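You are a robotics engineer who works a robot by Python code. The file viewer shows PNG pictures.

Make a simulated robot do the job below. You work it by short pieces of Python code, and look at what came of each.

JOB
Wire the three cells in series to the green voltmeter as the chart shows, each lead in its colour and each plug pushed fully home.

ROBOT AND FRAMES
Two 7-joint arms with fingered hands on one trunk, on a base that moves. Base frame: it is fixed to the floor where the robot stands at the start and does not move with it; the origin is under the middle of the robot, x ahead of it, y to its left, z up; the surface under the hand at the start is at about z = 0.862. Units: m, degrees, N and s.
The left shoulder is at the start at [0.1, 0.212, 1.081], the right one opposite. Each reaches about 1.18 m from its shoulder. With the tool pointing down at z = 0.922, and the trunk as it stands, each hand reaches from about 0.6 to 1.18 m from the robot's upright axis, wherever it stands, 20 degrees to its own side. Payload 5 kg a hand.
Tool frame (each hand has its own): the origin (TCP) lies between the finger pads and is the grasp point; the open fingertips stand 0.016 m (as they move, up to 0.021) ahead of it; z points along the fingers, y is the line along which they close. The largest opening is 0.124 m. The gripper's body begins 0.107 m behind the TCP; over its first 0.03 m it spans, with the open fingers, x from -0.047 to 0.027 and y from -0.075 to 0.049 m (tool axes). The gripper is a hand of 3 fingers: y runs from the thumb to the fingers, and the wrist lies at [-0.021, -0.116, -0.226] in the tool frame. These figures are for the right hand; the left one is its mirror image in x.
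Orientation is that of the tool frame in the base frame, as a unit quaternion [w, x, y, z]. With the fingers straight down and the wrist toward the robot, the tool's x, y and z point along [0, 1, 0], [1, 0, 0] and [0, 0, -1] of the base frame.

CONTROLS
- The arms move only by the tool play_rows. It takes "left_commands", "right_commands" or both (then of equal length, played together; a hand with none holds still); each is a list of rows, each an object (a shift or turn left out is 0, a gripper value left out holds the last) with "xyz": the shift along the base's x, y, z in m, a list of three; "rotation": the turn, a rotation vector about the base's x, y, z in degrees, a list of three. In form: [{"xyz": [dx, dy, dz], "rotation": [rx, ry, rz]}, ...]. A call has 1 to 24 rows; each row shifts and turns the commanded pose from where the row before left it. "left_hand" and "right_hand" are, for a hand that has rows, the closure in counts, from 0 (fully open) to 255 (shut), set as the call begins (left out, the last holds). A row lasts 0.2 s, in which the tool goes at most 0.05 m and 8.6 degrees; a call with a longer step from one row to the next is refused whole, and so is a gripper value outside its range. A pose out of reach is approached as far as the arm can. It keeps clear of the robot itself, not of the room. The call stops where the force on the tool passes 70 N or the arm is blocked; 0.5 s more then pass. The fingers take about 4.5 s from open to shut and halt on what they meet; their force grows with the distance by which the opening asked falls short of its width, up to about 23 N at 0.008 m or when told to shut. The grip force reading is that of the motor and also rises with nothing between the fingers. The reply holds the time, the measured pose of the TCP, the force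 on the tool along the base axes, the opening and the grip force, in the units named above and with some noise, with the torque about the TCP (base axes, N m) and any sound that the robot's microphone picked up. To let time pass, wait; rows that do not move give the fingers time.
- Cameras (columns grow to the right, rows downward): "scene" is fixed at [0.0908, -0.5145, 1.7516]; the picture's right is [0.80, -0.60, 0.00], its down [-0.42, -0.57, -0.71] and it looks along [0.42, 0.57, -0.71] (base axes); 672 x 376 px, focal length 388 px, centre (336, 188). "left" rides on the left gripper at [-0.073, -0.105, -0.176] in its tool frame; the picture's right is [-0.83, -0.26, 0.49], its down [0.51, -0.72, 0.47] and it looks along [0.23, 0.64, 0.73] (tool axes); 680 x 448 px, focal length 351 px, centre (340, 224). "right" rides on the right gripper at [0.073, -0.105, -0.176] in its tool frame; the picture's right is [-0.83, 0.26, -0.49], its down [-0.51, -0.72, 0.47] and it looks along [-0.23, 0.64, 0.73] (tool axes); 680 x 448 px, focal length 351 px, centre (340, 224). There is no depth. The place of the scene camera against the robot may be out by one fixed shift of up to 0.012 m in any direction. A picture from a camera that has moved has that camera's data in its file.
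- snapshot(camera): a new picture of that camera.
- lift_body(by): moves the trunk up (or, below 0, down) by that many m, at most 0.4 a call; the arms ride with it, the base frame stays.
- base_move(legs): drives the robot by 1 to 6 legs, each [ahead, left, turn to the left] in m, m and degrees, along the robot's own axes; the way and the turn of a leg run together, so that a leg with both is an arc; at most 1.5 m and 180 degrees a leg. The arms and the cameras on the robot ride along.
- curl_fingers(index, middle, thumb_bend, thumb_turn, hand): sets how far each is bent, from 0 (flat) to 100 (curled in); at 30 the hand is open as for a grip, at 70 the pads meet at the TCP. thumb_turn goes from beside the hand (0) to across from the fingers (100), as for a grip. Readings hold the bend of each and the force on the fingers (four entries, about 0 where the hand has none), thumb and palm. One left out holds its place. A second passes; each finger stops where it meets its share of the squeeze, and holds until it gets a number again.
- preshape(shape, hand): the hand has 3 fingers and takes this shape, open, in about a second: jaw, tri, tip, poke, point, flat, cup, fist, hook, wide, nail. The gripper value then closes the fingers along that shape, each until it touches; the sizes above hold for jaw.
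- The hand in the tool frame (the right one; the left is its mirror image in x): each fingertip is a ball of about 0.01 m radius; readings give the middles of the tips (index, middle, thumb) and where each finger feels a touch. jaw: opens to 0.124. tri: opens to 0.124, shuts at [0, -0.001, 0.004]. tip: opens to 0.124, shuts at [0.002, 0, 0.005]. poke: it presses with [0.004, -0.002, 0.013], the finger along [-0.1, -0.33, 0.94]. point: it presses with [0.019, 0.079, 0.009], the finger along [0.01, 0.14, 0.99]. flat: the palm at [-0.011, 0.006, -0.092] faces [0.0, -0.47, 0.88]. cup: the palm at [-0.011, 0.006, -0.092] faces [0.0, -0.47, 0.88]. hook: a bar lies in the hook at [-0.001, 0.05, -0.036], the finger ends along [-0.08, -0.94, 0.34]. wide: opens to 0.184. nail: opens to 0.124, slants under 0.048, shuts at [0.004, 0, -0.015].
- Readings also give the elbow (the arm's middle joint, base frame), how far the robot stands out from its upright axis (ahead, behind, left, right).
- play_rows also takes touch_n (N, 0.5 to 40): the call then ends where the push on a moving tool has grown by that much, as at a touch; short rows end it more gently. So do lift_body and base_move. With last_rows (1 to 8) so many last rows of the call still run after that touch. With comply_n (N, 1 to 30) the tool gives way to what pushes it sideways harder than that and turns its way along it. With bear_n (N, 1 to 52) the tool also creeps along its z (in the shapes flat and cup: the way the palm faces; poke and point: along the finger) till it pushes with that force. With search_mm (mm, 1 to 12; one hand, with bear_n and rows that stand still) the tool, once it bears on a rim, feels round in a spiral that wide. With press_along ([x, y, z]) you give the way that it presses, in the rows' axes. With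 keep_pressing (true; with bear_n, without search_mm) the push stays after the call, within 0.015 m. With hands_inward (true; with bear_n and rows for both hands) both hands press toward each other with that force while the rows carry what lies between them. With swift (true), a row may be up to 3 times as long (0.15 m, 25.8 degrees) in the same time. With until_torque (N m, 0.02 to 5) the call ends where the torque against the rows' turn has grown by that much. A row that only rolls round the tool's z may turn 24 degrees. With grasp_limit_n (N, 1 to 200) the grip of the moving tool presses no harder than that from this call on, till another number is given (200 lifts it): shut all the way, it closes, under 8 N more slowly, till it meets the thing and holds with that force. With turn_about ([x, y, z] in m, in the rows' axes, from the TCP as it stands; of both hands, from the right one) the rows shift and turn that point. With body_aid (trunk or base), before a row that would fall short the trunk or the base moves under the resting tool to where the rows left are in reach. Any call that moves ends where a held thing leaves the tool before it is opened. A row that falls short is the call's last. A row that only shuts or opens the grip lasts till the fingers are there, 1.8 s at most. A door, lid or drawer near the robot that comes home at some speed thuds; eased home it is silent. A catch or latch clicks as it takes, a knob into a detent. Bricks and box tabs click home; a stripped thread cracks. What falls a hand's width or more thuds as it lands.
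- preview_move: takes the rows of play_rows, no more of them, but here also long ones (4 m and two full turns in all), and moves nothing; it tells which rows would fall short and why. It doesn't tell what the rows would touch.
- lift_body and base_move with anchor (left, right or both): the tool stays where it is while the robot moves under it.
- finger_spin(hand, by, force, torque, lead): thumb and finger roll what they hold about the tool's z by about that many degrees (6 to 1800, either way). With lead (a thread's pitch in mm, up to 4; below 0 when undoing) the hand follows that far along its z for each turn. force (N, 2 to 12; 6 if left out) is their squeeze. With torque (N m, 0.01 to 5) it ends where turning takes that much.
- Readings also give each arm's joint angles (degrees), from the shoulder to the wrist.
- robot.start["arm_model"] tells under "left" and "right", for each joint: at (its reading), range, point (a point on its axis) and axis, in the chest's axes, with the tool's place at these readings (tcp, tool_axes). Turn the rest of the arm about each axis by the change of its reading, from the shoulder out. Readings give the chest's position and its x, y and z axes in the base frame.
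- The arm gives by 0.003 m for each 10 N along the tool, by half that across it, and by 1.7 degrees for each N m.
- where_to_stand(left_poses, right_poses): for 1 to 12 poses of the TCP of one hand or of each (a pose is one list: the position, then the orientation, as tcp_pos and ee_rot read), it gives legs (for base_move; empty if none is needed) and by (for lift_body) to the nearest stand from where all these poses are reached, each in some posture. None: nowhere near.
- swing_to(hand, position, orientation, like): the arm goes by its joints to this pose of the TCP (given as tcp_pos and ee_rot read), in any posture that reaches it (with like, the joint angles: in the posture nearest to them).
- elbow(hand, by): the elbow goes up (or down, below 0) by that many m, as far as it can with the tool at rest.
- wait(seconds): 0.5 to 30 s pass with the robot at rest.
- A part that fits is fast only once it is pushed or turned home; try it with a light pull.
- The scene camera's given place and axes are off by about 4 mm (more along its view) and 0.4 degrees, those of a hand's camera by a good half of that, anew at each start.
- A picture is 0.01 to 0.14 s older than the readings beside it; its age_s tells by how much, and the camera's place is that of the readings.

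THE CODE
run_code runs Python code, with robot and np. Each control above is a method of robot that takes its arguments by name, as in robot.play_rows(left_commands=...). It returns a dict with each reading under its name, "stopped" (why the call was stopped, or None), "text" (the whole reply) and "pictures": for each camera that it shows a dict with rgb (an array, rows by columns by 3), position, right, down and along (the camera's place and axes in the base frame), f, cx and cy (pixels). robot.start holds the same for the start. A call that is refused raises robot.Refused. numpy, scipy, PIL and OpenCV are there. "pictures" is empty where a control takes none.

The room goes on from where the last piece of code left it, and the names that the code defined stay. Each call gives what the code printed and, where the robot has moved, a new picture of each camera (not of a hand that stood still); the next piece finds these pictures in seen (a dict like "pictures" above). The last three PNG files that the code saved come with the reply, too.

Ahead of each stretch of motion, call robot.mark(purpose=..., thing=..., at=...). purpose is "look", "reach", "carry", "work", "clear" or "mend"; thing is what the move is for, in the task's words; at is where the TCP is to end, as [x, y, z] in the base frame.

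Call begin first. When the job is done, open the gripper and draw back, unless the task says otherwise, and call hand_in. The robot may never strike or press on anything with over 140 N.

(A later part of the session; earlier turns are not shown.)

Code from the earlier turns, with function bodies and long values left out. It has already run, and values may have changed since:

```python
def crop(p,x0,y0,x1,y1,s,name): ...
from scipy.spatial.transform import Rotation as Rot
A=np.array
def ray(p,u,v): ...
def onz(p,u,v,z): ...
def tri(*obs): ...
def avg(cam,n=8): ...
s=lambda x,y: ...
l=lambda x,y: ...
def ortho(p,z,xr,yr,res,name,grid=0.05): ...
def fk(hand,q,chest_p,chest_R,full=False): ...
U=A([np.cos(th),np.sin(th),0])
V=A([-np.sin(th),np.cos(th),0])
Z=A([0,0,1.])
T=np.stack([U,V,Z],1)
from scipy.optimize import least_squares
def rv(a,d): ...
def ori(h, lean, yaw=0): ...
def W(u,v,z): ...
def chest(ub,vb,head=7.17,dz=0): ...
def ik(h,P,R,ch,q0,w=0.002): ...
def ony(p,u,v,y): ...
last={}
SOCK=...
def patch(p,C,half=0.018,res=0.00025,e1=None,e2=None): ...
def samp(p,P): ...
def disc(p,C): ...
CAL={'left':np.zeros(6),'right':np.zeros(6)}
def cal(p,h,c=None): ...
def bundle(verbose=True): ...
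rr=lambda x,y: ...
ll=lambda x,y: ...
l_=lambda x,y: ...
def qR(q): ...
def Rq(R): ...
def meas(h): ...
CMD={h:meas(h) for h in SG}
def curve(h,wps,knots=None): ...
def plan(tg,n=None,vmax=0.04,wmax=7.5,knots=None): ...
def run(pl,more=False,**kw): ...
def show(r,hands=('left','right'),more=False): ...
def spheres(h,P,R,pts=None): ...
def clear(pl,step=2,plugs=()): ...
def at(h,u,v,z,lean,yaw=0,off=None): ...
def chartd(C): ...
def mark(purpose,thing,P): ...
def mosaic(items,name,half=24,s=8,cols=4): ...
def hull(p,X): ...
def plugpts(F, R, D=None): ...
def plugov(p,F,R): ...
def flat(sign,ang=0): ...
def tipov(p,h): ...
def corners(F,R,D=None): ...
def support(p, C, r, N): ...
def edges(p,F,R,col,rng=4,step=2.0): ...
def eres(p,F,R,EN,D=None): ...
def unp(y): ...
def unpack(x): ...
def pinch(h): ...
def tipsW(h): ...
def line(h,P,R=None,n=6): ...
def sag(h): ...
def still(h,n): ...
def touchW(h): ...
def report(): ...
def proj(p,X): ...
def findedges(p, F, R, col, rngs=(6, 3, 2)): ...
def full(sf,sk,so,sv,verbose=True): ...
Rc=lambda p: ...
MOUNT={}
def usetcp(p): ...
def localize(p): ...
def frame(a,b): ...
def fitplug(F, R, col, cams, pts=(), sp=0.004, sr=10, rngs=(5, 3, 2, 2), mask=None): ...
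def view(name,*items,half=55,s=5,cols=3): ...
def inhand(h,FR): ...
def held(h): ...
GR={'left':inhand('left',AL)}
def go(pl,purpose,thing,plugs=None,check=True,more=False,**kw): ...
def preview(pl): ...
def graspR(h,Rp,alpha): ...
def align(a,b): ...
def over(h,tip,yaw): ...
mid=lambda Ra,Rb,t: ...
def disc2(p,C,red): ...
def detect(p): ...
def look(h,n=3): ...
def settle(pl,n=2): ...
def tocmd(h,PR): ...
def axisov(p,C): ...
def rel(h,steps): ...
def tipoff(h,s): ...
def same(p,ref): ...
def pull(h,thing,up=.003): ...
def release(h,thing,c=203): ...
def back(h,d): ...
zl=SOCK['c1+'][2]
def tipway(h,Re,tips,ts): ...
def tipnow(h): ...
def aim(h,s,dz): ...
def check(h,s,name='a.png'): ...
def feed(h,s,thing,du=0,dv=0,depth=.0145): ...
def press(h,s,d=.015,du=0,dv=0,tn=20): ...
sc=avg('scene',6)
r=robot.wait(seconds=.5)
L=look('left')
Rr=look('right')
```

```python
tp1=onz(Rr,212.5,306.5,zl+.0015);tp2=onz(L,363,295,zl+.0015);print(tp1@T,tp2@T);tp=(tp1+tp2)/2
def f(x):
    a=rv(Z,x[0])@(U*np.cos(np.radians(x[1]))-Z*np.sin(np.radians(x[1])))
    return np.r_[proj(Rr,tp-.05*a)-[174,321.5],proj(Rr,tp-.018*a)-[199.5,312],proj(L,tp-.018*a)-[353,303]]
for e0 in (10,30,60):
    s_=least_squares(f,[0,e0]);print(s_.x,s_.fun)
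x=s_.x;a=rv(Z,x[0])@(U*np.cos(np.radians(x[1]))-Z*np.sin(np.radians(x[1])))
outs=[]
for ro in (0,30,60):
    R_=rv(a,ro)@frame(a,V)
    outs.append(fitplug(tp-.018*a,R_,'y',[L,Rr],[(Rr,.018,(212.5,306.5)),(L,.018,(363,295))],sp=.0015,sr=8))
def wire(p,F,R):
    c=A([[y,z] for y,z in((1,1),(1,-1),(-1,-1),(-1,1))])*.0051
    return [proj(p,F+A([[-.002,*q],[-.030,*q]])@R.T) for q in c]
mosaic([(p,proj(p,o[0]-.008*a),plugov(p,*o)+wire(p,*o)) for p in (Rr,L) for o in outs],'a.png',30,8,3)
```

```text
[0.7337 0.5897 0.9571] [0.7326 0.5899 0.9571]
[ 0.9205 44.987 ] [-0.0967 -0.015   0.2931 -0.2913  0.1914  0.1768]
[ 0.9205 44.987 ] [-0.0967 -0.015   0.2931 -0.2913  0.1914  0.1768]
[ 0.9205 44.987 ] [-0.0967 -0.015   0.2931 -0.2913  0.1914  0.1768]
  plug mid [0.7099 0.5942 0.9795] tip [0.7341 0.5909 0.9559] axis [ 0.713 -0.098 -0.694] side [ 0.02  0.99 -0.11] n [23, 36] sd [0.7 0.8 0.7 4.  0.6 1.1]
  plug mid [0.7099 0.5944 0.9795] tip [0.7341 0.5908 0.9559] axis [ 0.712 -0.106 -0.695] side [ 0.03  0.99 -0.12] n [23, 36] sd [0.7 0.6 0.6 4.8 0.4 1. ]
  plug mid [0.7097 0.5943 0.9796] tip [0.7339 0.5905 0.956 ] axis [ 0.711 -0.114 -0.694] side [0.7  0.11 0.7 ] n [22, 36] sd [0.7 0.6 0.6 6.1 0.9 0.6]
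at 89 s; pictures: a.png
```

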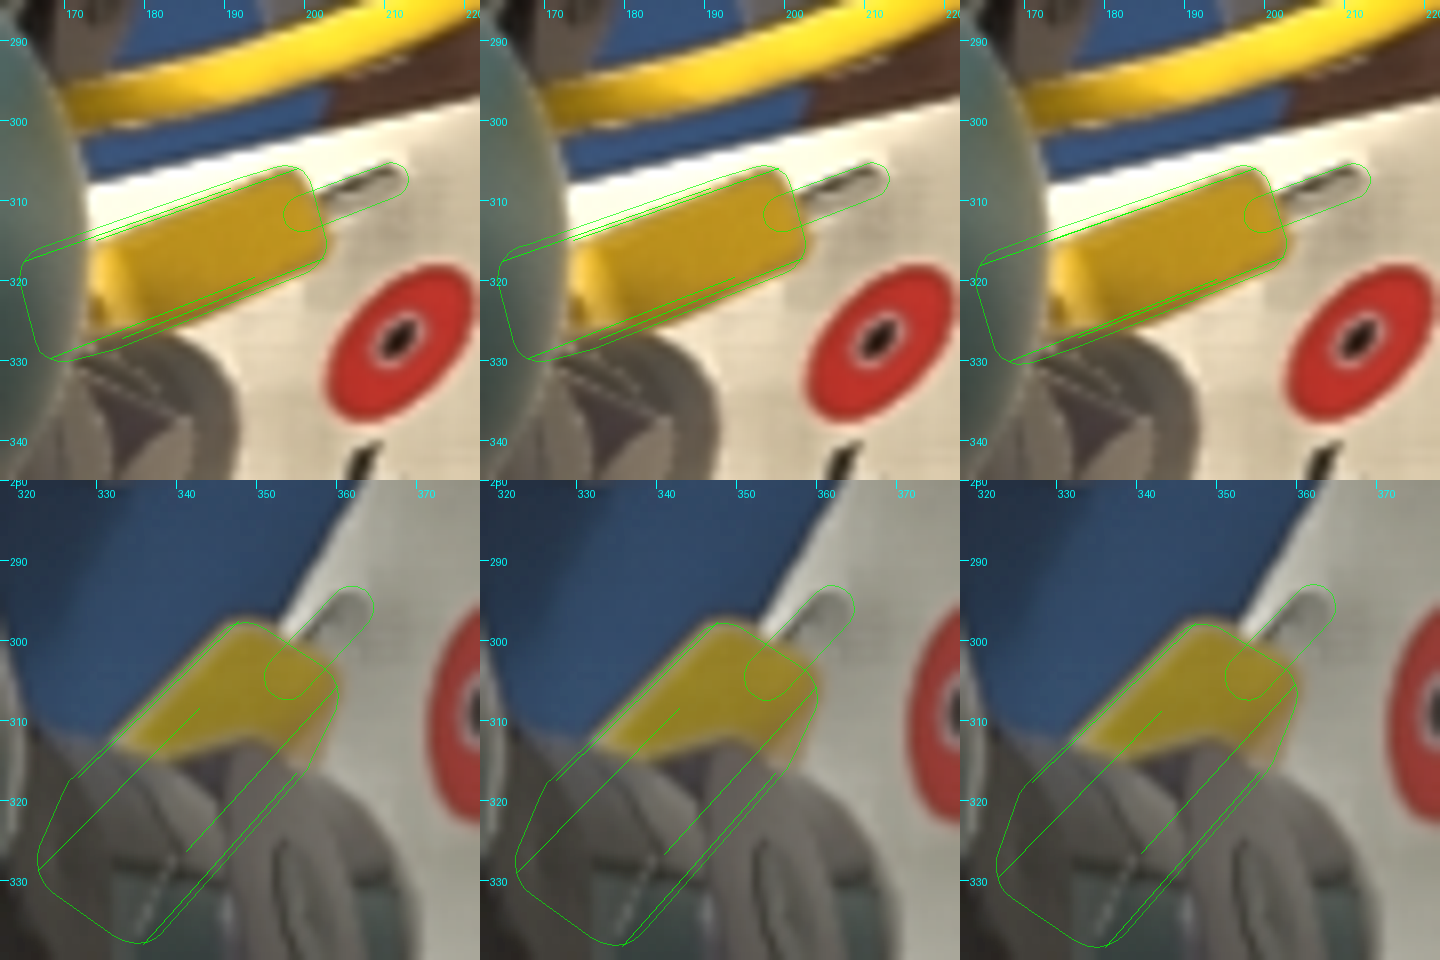

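```python
def truepose(q):
    h=q['hand'];c=CAL[h];Rm=MOUNT[h][1]@Rot.from_rotvec(c[3:]).as_matrix();pm=MOUNT[h][0]+MOUNT[h][1]@c[:3]
    R=Rc(q)@Rm.T;return q['position']-R@pm,R
def bias(q): return truepose(q)[0]-q['tcp'][q['hand']][0]
print('bias',bias(L)@T,'sag',sag('left')@T)
Rp=frame(W(.71,-.06,-.70),W(.7,.11,.7));a,n_,sd_=Rp.T;m=W(.7096,.5927,.980);AL=(m+.016*a,Rp)
R=graspR('left',Rp,-25);th_=A([0,-.0215,.004]);off=-bias(L)-sag('left')
T1=m-.022*a-.0165*n_-.004*V;T3=m-.005*a-.0185*n_
R1_=mid(CMD['left'][1],R,.6)
pl=settle(plan({'left':[(T1-R1_@th_+off,R1_),(T3-R@th_+off,R)]},vmax=.005,wmax=5,knots={'left':[.55,1]}))
r=go(pl,'mend','yellow lead',more=True,left_hand=209,touch_n=4);print(tipsW('left'))
L=look('left');Rr=look('right')
mosaic([(Rr,(190,315),[]),(L,(345,295),[]),(Rr,(190,315),plugov(Rr,*AL)),(L,(345,295),plugov(L,*AL))],'b.png',45,6,2)
```

```text
bias [ 0.0009  0.001  -0.0009] sag [ 0.     -0.0004  0.0002]
  clr ('left', 'cells') 0.005 th 14
  clr ('left', 'c2-') 0.033 idx 0
  clr hh 0.048 cam th2 14
  q {'left': [79.0, 30.0, -19.0, 103.0, -10.0, -68.0, 30.0]}
15 rows; ['every row is in reach']
t 92.5 stopped: stopped in row 13 (left hand): the force on the tool changed by as much as was asked; the commanded pose now lies on the row's line, as far along as the tool got
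  left uvz [0.702  0.5901 0.9954] F [-0.9  0.3  0.9] w 0.0253 gf 0.0 ff [0.0, 0.0, 0.0, 0.1, 1.3, 0.0] q [ 97.  50. -50. 103.   3. -71.  52.]
    bend [62.0, 93.0, 62.0, 100.0] tips [[-0.0021, 0.0209, 0.0045], [0.0129, -0.0042, -0.0572], [0.0002, -0.0225, 0.0033]]
  * left_touch [None, None, [0.0058, -0.0241, 0.0154]]
  * left joints allow a turn about the tool's z of [230.0, -80.0]
  * stopped in row 13 (left hand) the force on the tool changed by as much as was asked; the commanded pose now lies on the row's line, as far along as the tool got
  err left [-2.6 -1.2  6.3] [ 0.86  2.67 -1.61]
[[0.7208 0.5914 1.0058]
 [0.6604 0.5813 1.0359]
 [0.6874 0.5897 0.978 ]]
  loc left ['c1+', 'c2-', 'c2+'] [ 0.2  1.  -0.   0.2 -0.   1.1] res [-0.1 -0.1  0.1  0.   0.   0.1]
  loc right ['c1-', 'c1+', 'c2-', 'c2+'] [ 0.7  0.9 -0.  -0.7  0.3 -0.7] res [-0.   0.   0.   0.1  0.1  0.  -0.  -0.1]
at 92 s; pictures: scene, left, b.png
```

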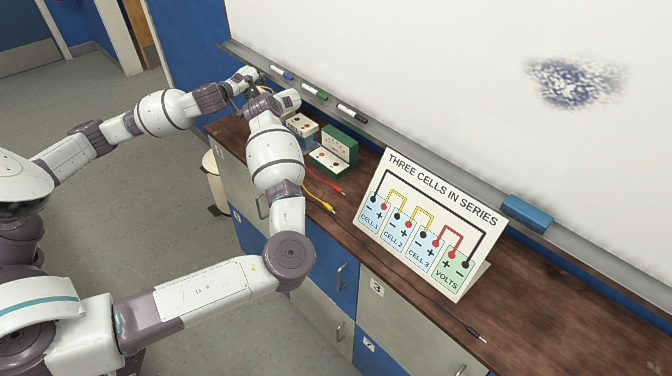

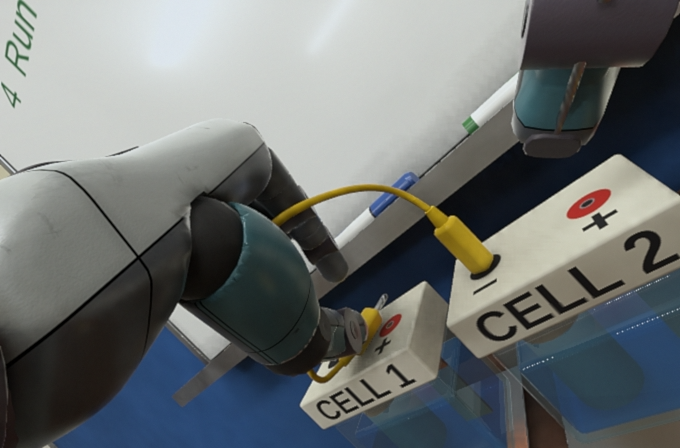

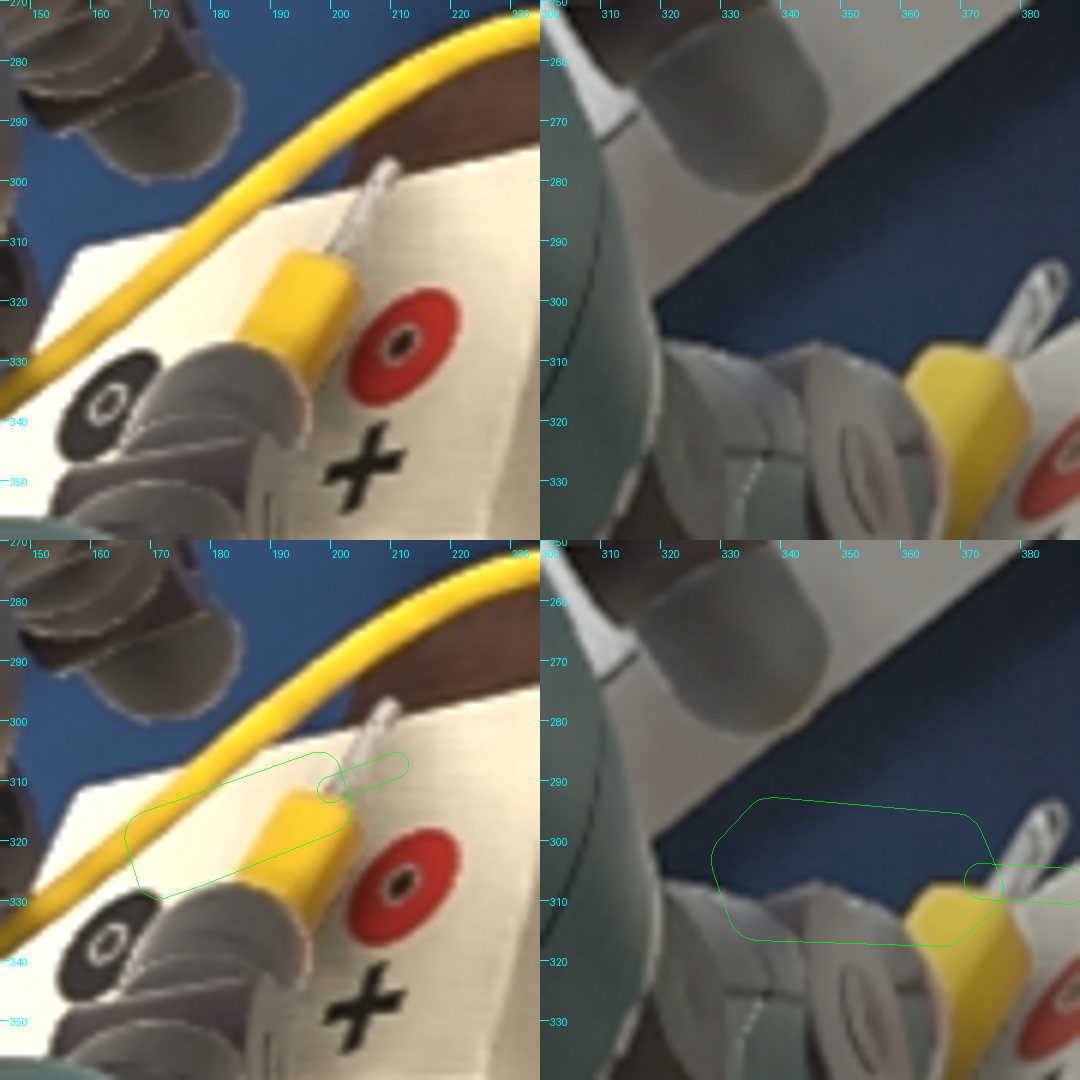

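```python
crop(Rr,40,220,320,448,5,'a.png');sc=avg('scene',6);crop(sc,215,55,295,135,12,'b.png');crop(L,260,180,460,430,4.5,'c.png')
for uv in [(209.5,297),(199,314)]: print(onz(Rr,*uv,zl+.006)@T)
for uv in [(386,294),(374,314),(341,362),(322,380)]: print(onz(L,*uv,zl+.006)@T)
```

```text
[0.742  0.5928 0.9616]
[0.7246 0.5982 0.9616]
[0.7472 0.5944 0.9616]
[0.7266 0.5991 0.9616]
[0.6887 0.6141 0.9616]
[0.6805 0.6286 0.9616]
at 92 s; pictures: a.png, b.png, c.png
```

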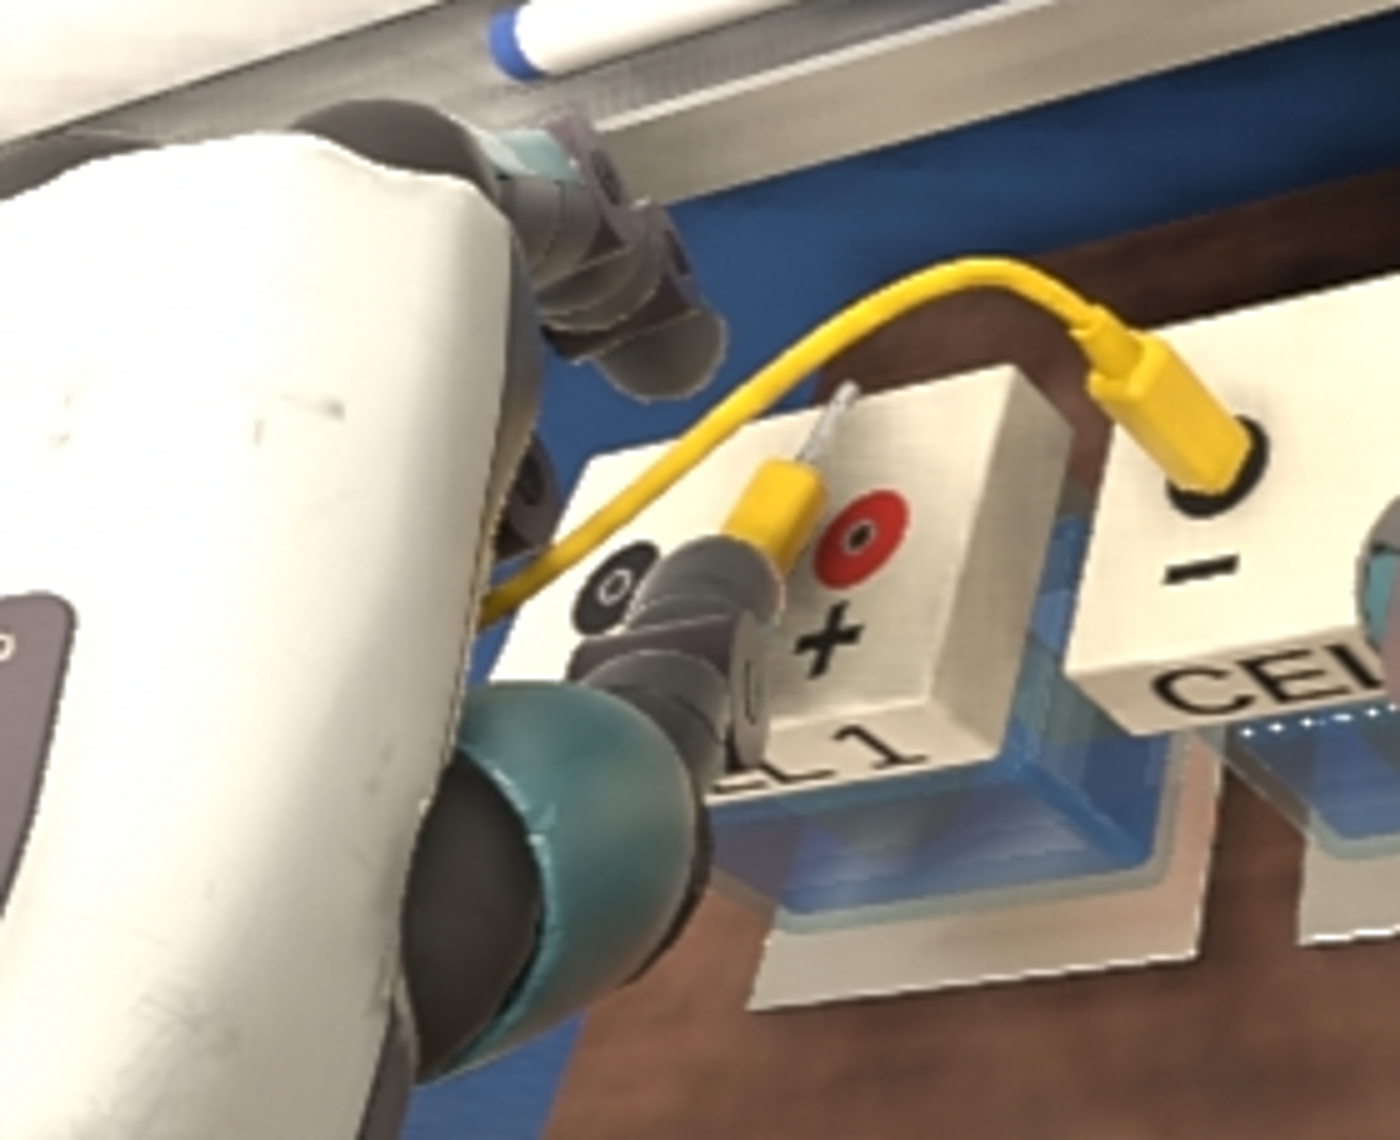

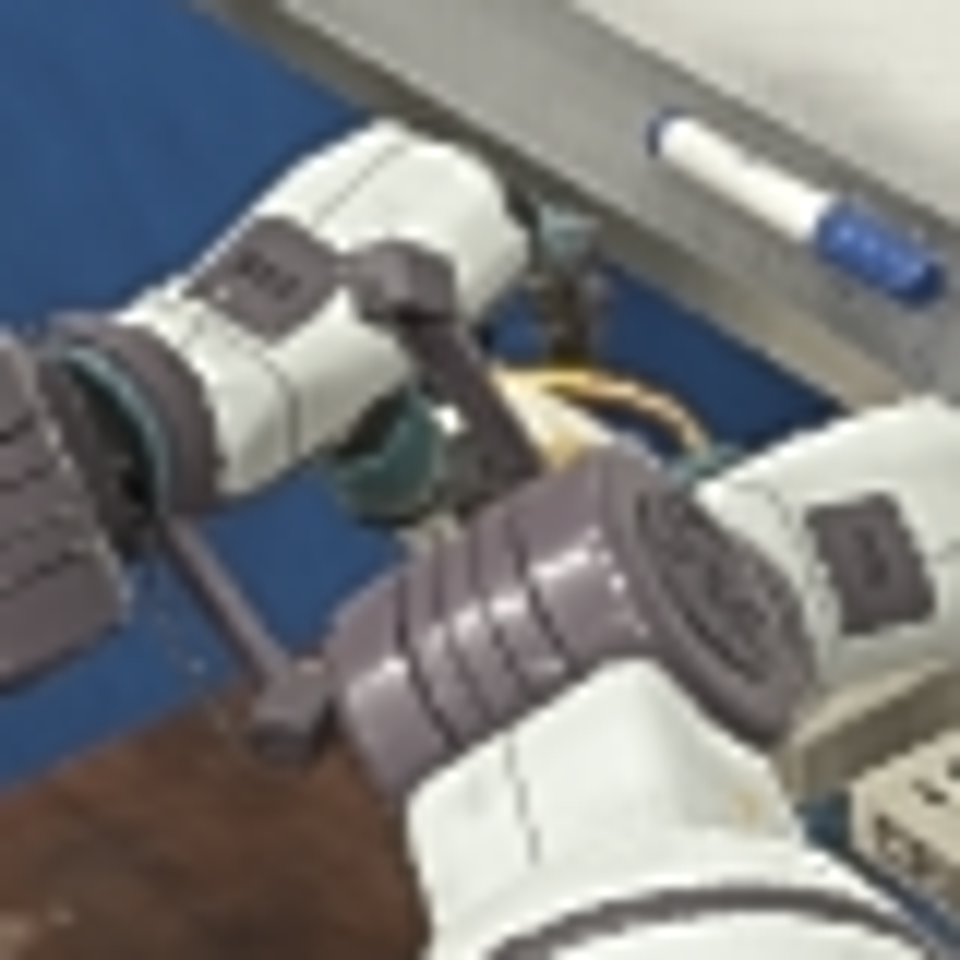

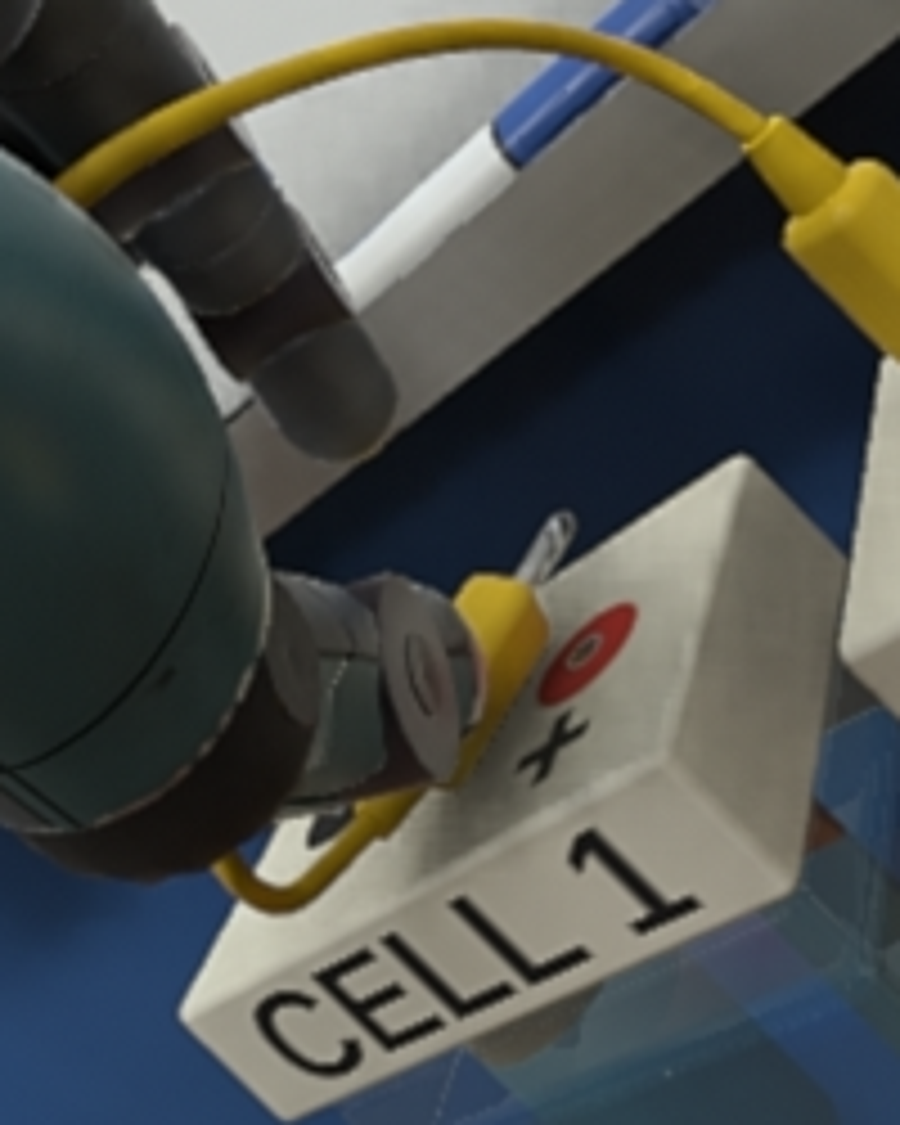

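```python
pl=plan({'left':[(CMD['left'][0]+W(-.006,.003,.012),mid(CMD['left'][1],ori('left',5,10),.2)),at('left',.638,.602,1.012,5,10),at('left',.597,.55,1.04,20,30)],
         'right':[at('right',.66,.435,1.005,53,14),at('right',.615,.425,.985,55,10),at('right',.59,.44,.96,55,5)]},vmax=.012,wmax=7,knots={'left':[.2,.62,1],'right':[.2,.62,1]})
r=go(pl,'mend','yellow lead',more=True,left_hand=255,touch_n=3)
r=robot.wait(seconds=.5);show(r);L=look('left');Rr=look('right')
```

```text
clr ('left', 'cells') 0.012 th 0
  clr hh 0.048 cam th2 4
  clr ('right', 'cells') 0.036 idx 8
  q {'left': [124.0, 59.0, -66.0, 102.0, 63.0, -83.0, 77.0], 'right': [101.0, 19.0, -57.0, 98.0, 43.0, -57.0, 92.0]}
24 rows; ['every row is in reach']
t 99.9 stopped: None
  left uvz [0.5982 0.5516 1.0446] F [ 0.3 -0.5 -0.4] w 0.0 gf 23.0 ff [0.1, 0.0, 0.0, 0.0, 0.0, 0.0] q [103.  49. -35. 101.  50. -98.  67.]
    bend [70.0, 100.0, 70.0, 100.0] tips [[-0.0048, 0.004, 0.0049], [0.0134, -0.0029, -0.0707], [0.0019, -0.0091, 0.0046]]
  right uvz [0.5888 0.4348 0.9624] F [-1.   0.7 -0.1] w 0.027 gf 0.1 ff [0.0, 0.0, 0.1, 0.0, 0.1, 0.0] q [110.  23. -69.  98.  46. -50. 101.]
    bend [60.0, 93.0, 61.0, 100.0] tips [[0.0022, 0.023, 0.0051], [-0.0119, -0.0052, -0.0571], [0.0003, -0.0232, 0.002]]
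  * left joints allow a turn about the tool's z of [210.0, -120.0]
  * right joints allow a turn about the tool's z of [120.0, -330.0]
  err left [ 2.1  0.2 -0.1] [ 0.13  0.12 -0.1 ]
  err right [-0.9 -1.1 -0.5] [-0.05  0.05 -0.14]
t 100.5 stopped: None
  left uvz [0.5981 0.5518 1.0446] F [ 1.5 -0.9 -0.6] w 0.0 gf 23.0 ff [0.0, 0.0, 0.0, 0.0, 0.0, 0.1] q [103.  49. -35. 101.  50. -98.  67.]
  right uvz [0.5888 0.4348 0.9624] F [ 0.3 -1.1  0. ] w 0.027 gf 0.0 ff [0.0, 0.0, 0.0, 0.0, 0.0, 0.0] q [110.  23. -69.  98.  46. -50. 101.]
  * left_mean force [1.01, -0.14, -0.12]
  * right_mean force [0.22, -0.02, 0.51]
  loc left ['c1+', 'c2+', 'c3-', 'c3+'] [-0.5  1.   0.9 -0.3 -0.3  1.6] res [ 0.1 -0.1 -0.1 -0.  -0.1  0.   0.   0.1]
  loc right ['c1+', 'c2+'] [ 0.4  0.7 -0.1 -0.4  0.2  0. ] res [-0.   0.   0.1  0. ]
at 101 s; pictures: scene, right, left
```

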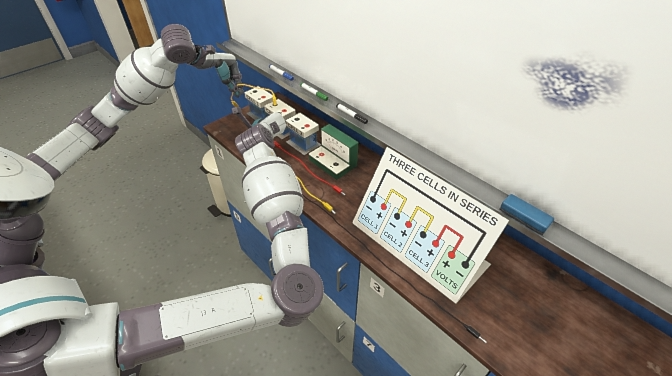

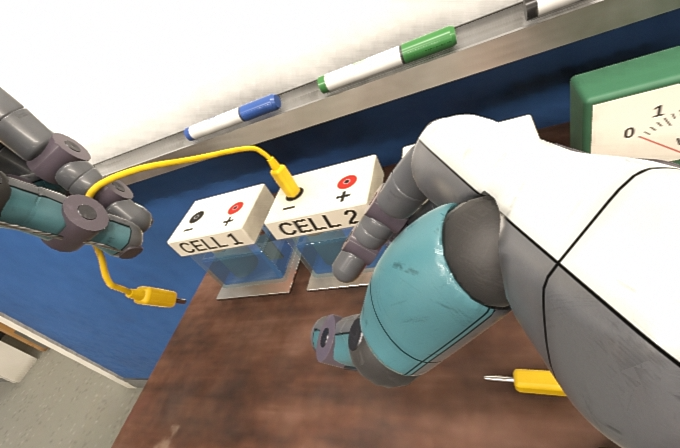

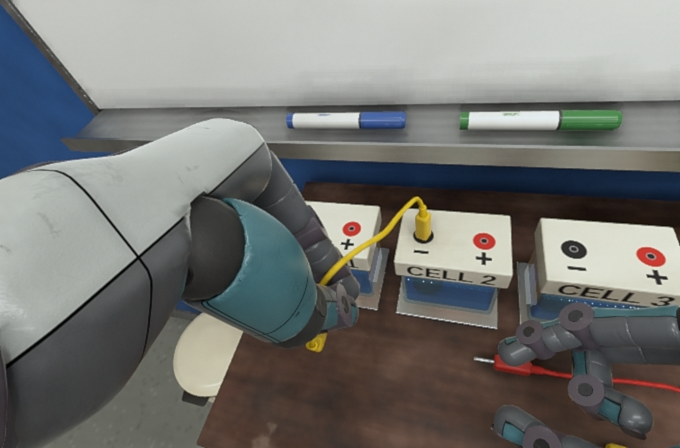

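```python
sc=avg('scene',6)
mosaic([(Rr,(155,295),[]),(L,(320,338),[]),(sc,(240,110),[])],'a.png',40,7,3)
for a_,b_ in [((127,292.5),(309,349)),((135,294),(314,345))]:
    X,e=tri((Rr,*a_),(L,*b_));print(X@T,e,proj(sc,X))
```

```text
[0.5745 0.5721 1.0041] [array([-1.3,  1.7]), array([ 1.1, -1.7])] [232.4483 101.616 ]
[0.578  0.5716 0.9991] [array([-0.,  0.]), array([ 0., -0.])] [233.639  102.5289]
at 101 s; pictures: a.png
```

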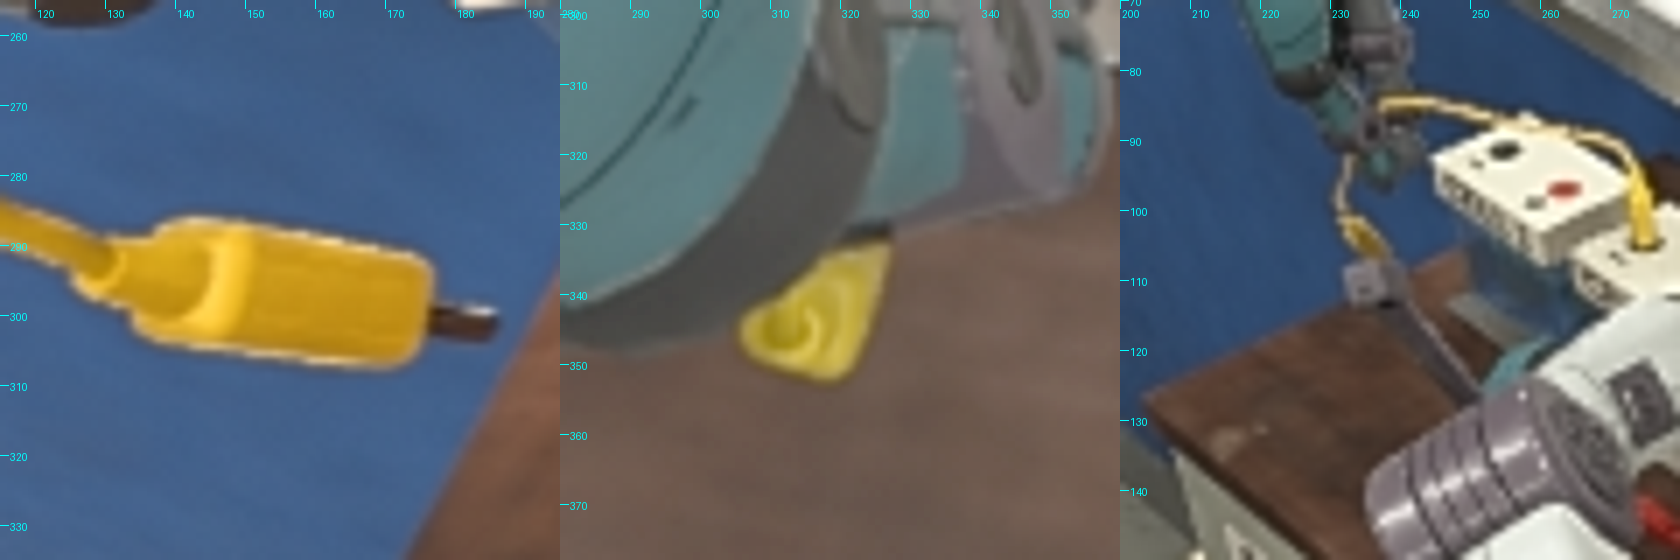

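```python
X,e=tri((Rr,129,293),(L,309.5,345));print(X@T,e)
outs=[]
for ro in (0,30,60):
    R_=frame(W(.55,-.05,-.83),V);R_=rv(R_[:,0],ro)@R_
    outs.append(fitplug(X+.043*R_[:,0],R_,'y',[L,Rr],[(Rr,-.043,(129,293)),(L,-.043,(309.5,345)),(Rr,.0175,(185.5,301.5))],sp=.005,sr=15))
mosaic([(p,proj(p,o[0]-.012*o[1][:,0]),plugov(p,*o)+wire(p,*o)) for p in (Rr,L) for o in outs],'a.png',35,7,3)
print(proj(sc,SOCK['c1+']),proj(sc,X),[proj(sc,o[0]-.016*o[1][:,0]) for o in outs],tipsW('left'))
```

```text
[0.5768 0.5737 1.0019] [array([-0.3,  0.4]), array([ 0.2, -0.4])]
  plug mid [0.5879 0.5772 0.9808] tip [0.6035 0.5858 0.9518] axis [ 0.457  0.253 -0.853] side [-0.03  0.96  0.27] n [21, 51] sd [0.1 0.2 0.3 1.8 0.5 0.5]
  plug mid [0.5878 0.577  0.9809] tip [0.6032 0.5857 0.9519] axis [ 0.453  0.256 -0.854] side [0.03 0.95 0.3 ] n [24, 51] sd [0.1 0.3 0.3 1.8 0.4 0.6]
  plug mid [0.588  0.5773 0.9808] tip [0.6035 0.5858 0.9518] axis [ 0.458  0.251 -0.853] side [ 0.89 -0.1   0.45] n [21, 51] sd [0.1 0.3 0.3 1.8 0.6 0.5]
[264.1462  97.6801] [232.873  101.7266] [array([236.0906, 105.2736]), array([236.0923, 105.2697]), array([236.0886, 105.2654])] [[0.6047 0.5484 1.0416]
 [0.5775 0.582  1.1066]
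 [0.5901 0.5474 1.0396]]
at 101 s; pictures: a.png
```

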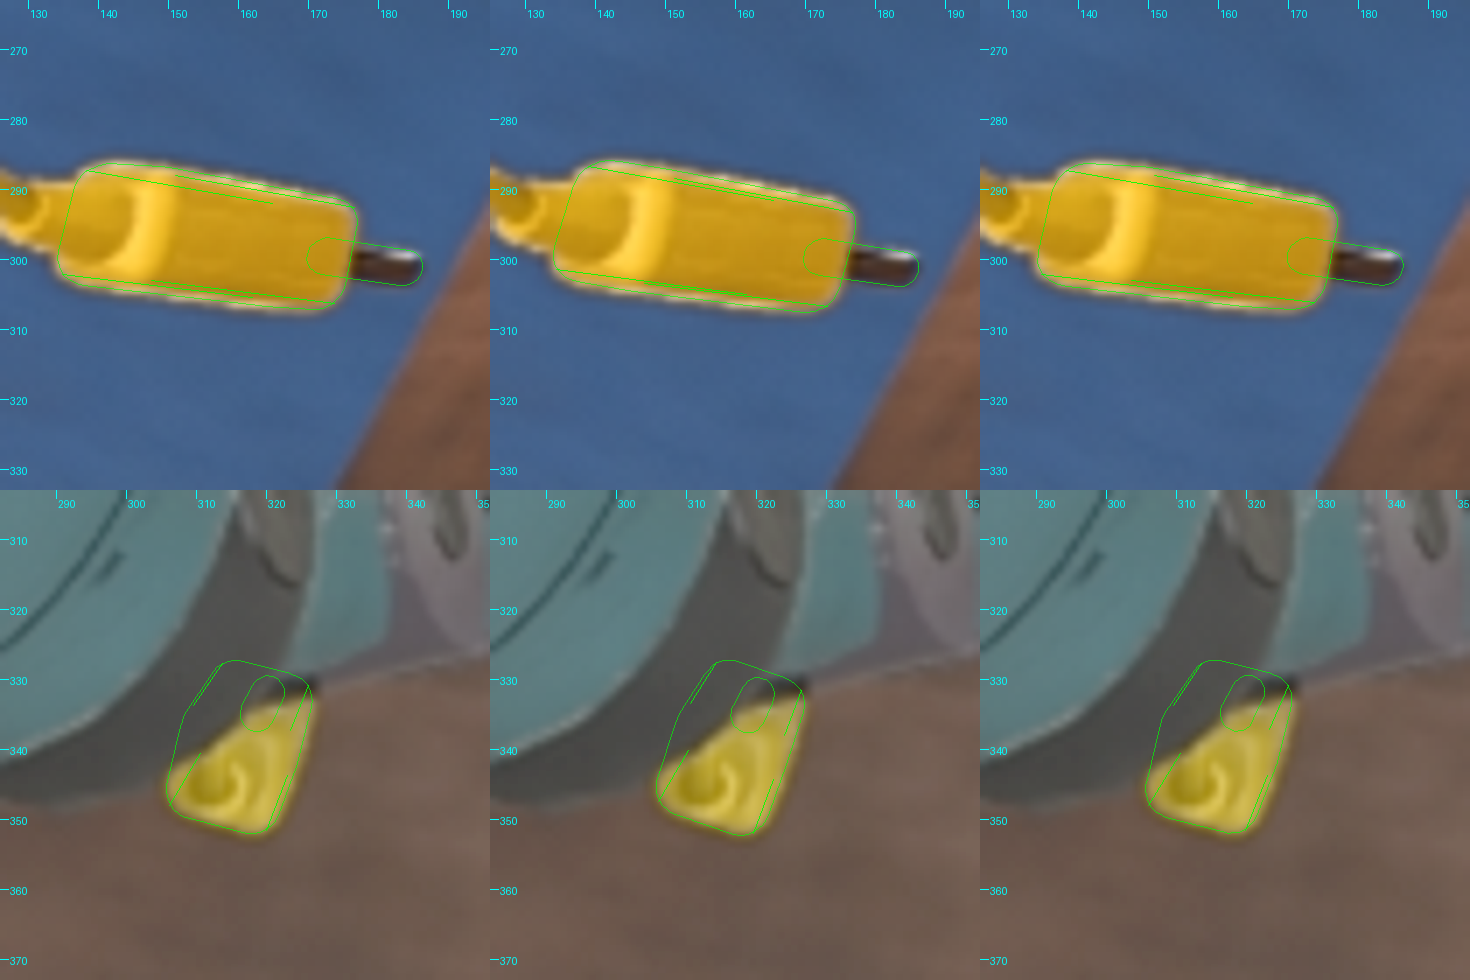

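```python
AL=outs[2];PGR=A([.001,0,.004])
R=graspR('right',AL[1],58);P=AL[0]-.019*AL[1][:,0]-R@PGR-sag('right')-bias(Rr)
pl=settle(plan({'right':[(P-.05*R[:,2]-.008*Z,mid(CMD['right'][1],R,.9)),(P,R)]},vmax=.016,wmax=5))
r=go(pl,'mend','yellow lead',right_hand=203);print(tipsW('right'))
L=look('left');Rr=look('right');AL=fitplug(*AL,'y',[L,Rr]);print('pinch',(truepose(Rr)[0]+truepose(Rr)[1]@PGR)@T)
view('a.png',(L,AL),(Rr,AL),half=50,s=7)
```

```text
clr hh 0.013 idx idx2 17
  q {'right': [89.0, 4.0, -55.0, 89.0, 5.0, -25.0, 99.0]}
17 rows; ['every row is in reach']
t 104.0 stopped: None
  right uvz [0.5867 0.5739 0.9838] F [-0.4  1.1  0.7] w 0.027 gf 0.1 ff [0.0, 0.0, 0.1, 0.0, 0.0, 0.0] q [ 92.   6. -59.  89.   0. -25. 108.]
  * left_mean force [0.81, -0.24, -0.7]
  * right_mean force [-0.09, 0.07, 0.11]
  * right joints allow a turn about the tool's z of [150.0, -320.0]
  err right [-1.2 -0.4  0.4] [0.05 0.17 0.12]
[[0.6074 0.5772 0.9948]
 [0.5747 0.5165 0.9841]
 [0.5664 0.578  0.9733]]
  loc left ['c1+', 'c2-', 'c2+', 'c3-', 'c3+'] [-0.9  0.4  1.2 -0.1 -0.7  0.6] res [ 0.1 -0.1 -0.1  0.2 -0.1 -0.1 -0.1 -0.   0.   0.1]
  plug mid [0.5874 0.5764 0.9831] tip [0.6031 0.585  0.9542] axis [ 0.463  0.254 -0.849] side [ 0.89 -0.1   0.45] n [22, 51] sd [0.4 0.2 0.3 2.3 0.6 2.1]
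pinch [0.5871 0.5773 0.9845]
at 104 s; pictures: scene, right, a.png
```

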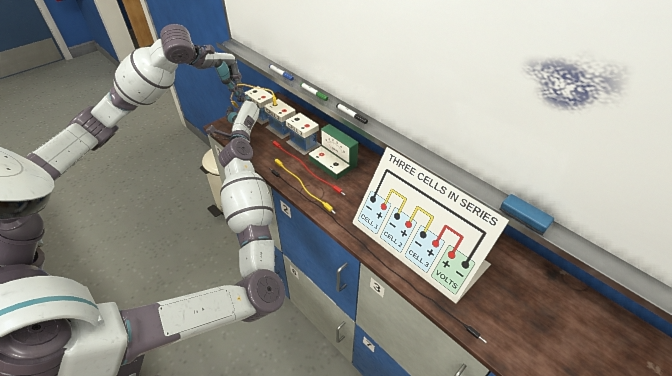

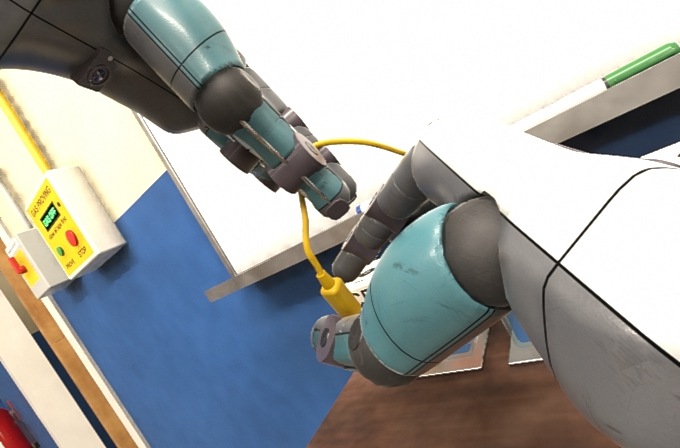

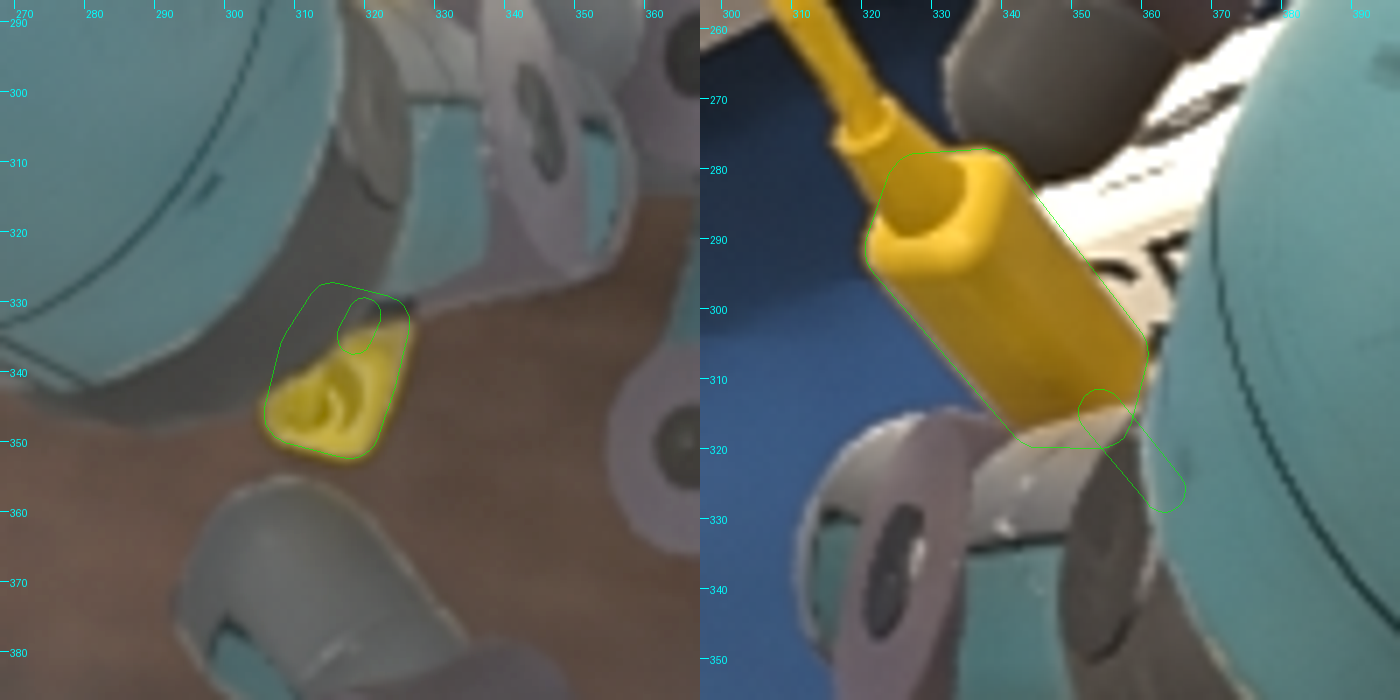

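```python
GR['right']=inhand('right',AL)
r=run({'right':still('right',3)},True,right_hand=255)
if last['right_finger forces'][0]>15:
    r=release('left','yellow lead',190)
    pl=settle(plan({'left':[back('left',.05)]},vmax=.012),1)
    r=go(pl,'clear','yellow lead',check=False,touch_n=4)
L=look('left');Rr=look('right');view('a.png',(L,held('right')),(Rr,held('right')),half=50,s=7)
```

```text
t 106.0 stopped: None
  right uvz [0.5869 0.5735 0.9838] F [-0.9 -0.4  0.1] w 0.0091 gf 23.2 ff [20.6, 0.1, 0.1, 0.0, 20.1, 0.0] q [ 92.   6. -59.  89.   0. -25. 108.]
    bend [69.0, 98.0, 66.0, 100.0] tips [[0.0029, 0.0094, 0.0052], [-0.0122, -0.0042, -0.0662], [-0.0005, -0.0153, 0.0019]]
  * left_mean force [0.5, -0.17, -0.74]
  * right_mean force [0.12, -0.06, 0.18]
  * right_touch [[0.0019, 0.0036, 0.004], None, [-0.0001, -0.0077, 0.003]]
  * right joints allow a turn about the tool's z of [150.0, -320.0]
  err right [-1.  -0.8  0.4] [0.11 0.11 0.08]
t 107.5 stopped: None
  left uvz [0.5967 0.5518 1.0452] F [ 0.1  0.9 -0.1] w 0.0301 gf 0.2 ff [0.0, 0.0, 0.0, 0.0, 0.0, 0.0] q [103.  49. -35. 102.  50. -98.  68.]
  * left_mean force [0.13, -0.01, -0.53]
  * right_mean force [-0.13, -0.02, 0.2]
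  * right_touch [[0.0029, 0.0043, 0.0041], None, [0.0003, -0.008, 0.0029]]
  * left joints allow a turn about the tool's z of [210.0, -120.0]
  err left [0.6 0.4 0.5] [-0.1  -0.02 -0.15]
t 110.0 stopped: None
  left uvz [0.5878 0.5656 1.0908] F [ 0.1 -0.  -0.9] w 0.0301 gf 0.1 ff [0.0, 0.0, 0.0, 0.1, 0.1, 0.0] q [ 107.   49.  -34.  100.   52. -101.   66.]
  * right_touch [[0.0034, 0.0035, 0.0043], None, [0.0008, -0.0075, 0.003]]
  * left joints allow a turn about the tool's z of [210.0, -130.0]
  err left [ 0.2 -0.7 -0.9] [-0.1  -0.02 -0.15]
  loc left ['c1+', 'c2+', 'c3-', 'c3+'] [-0.3  0.   0.6  0.2 -0.2  0.6] res [ 0.1 -0.  -0.1 -0.1 -0.   0.   0.   0.1]
at 110 s; pictures: scene, right, left, a.png
```

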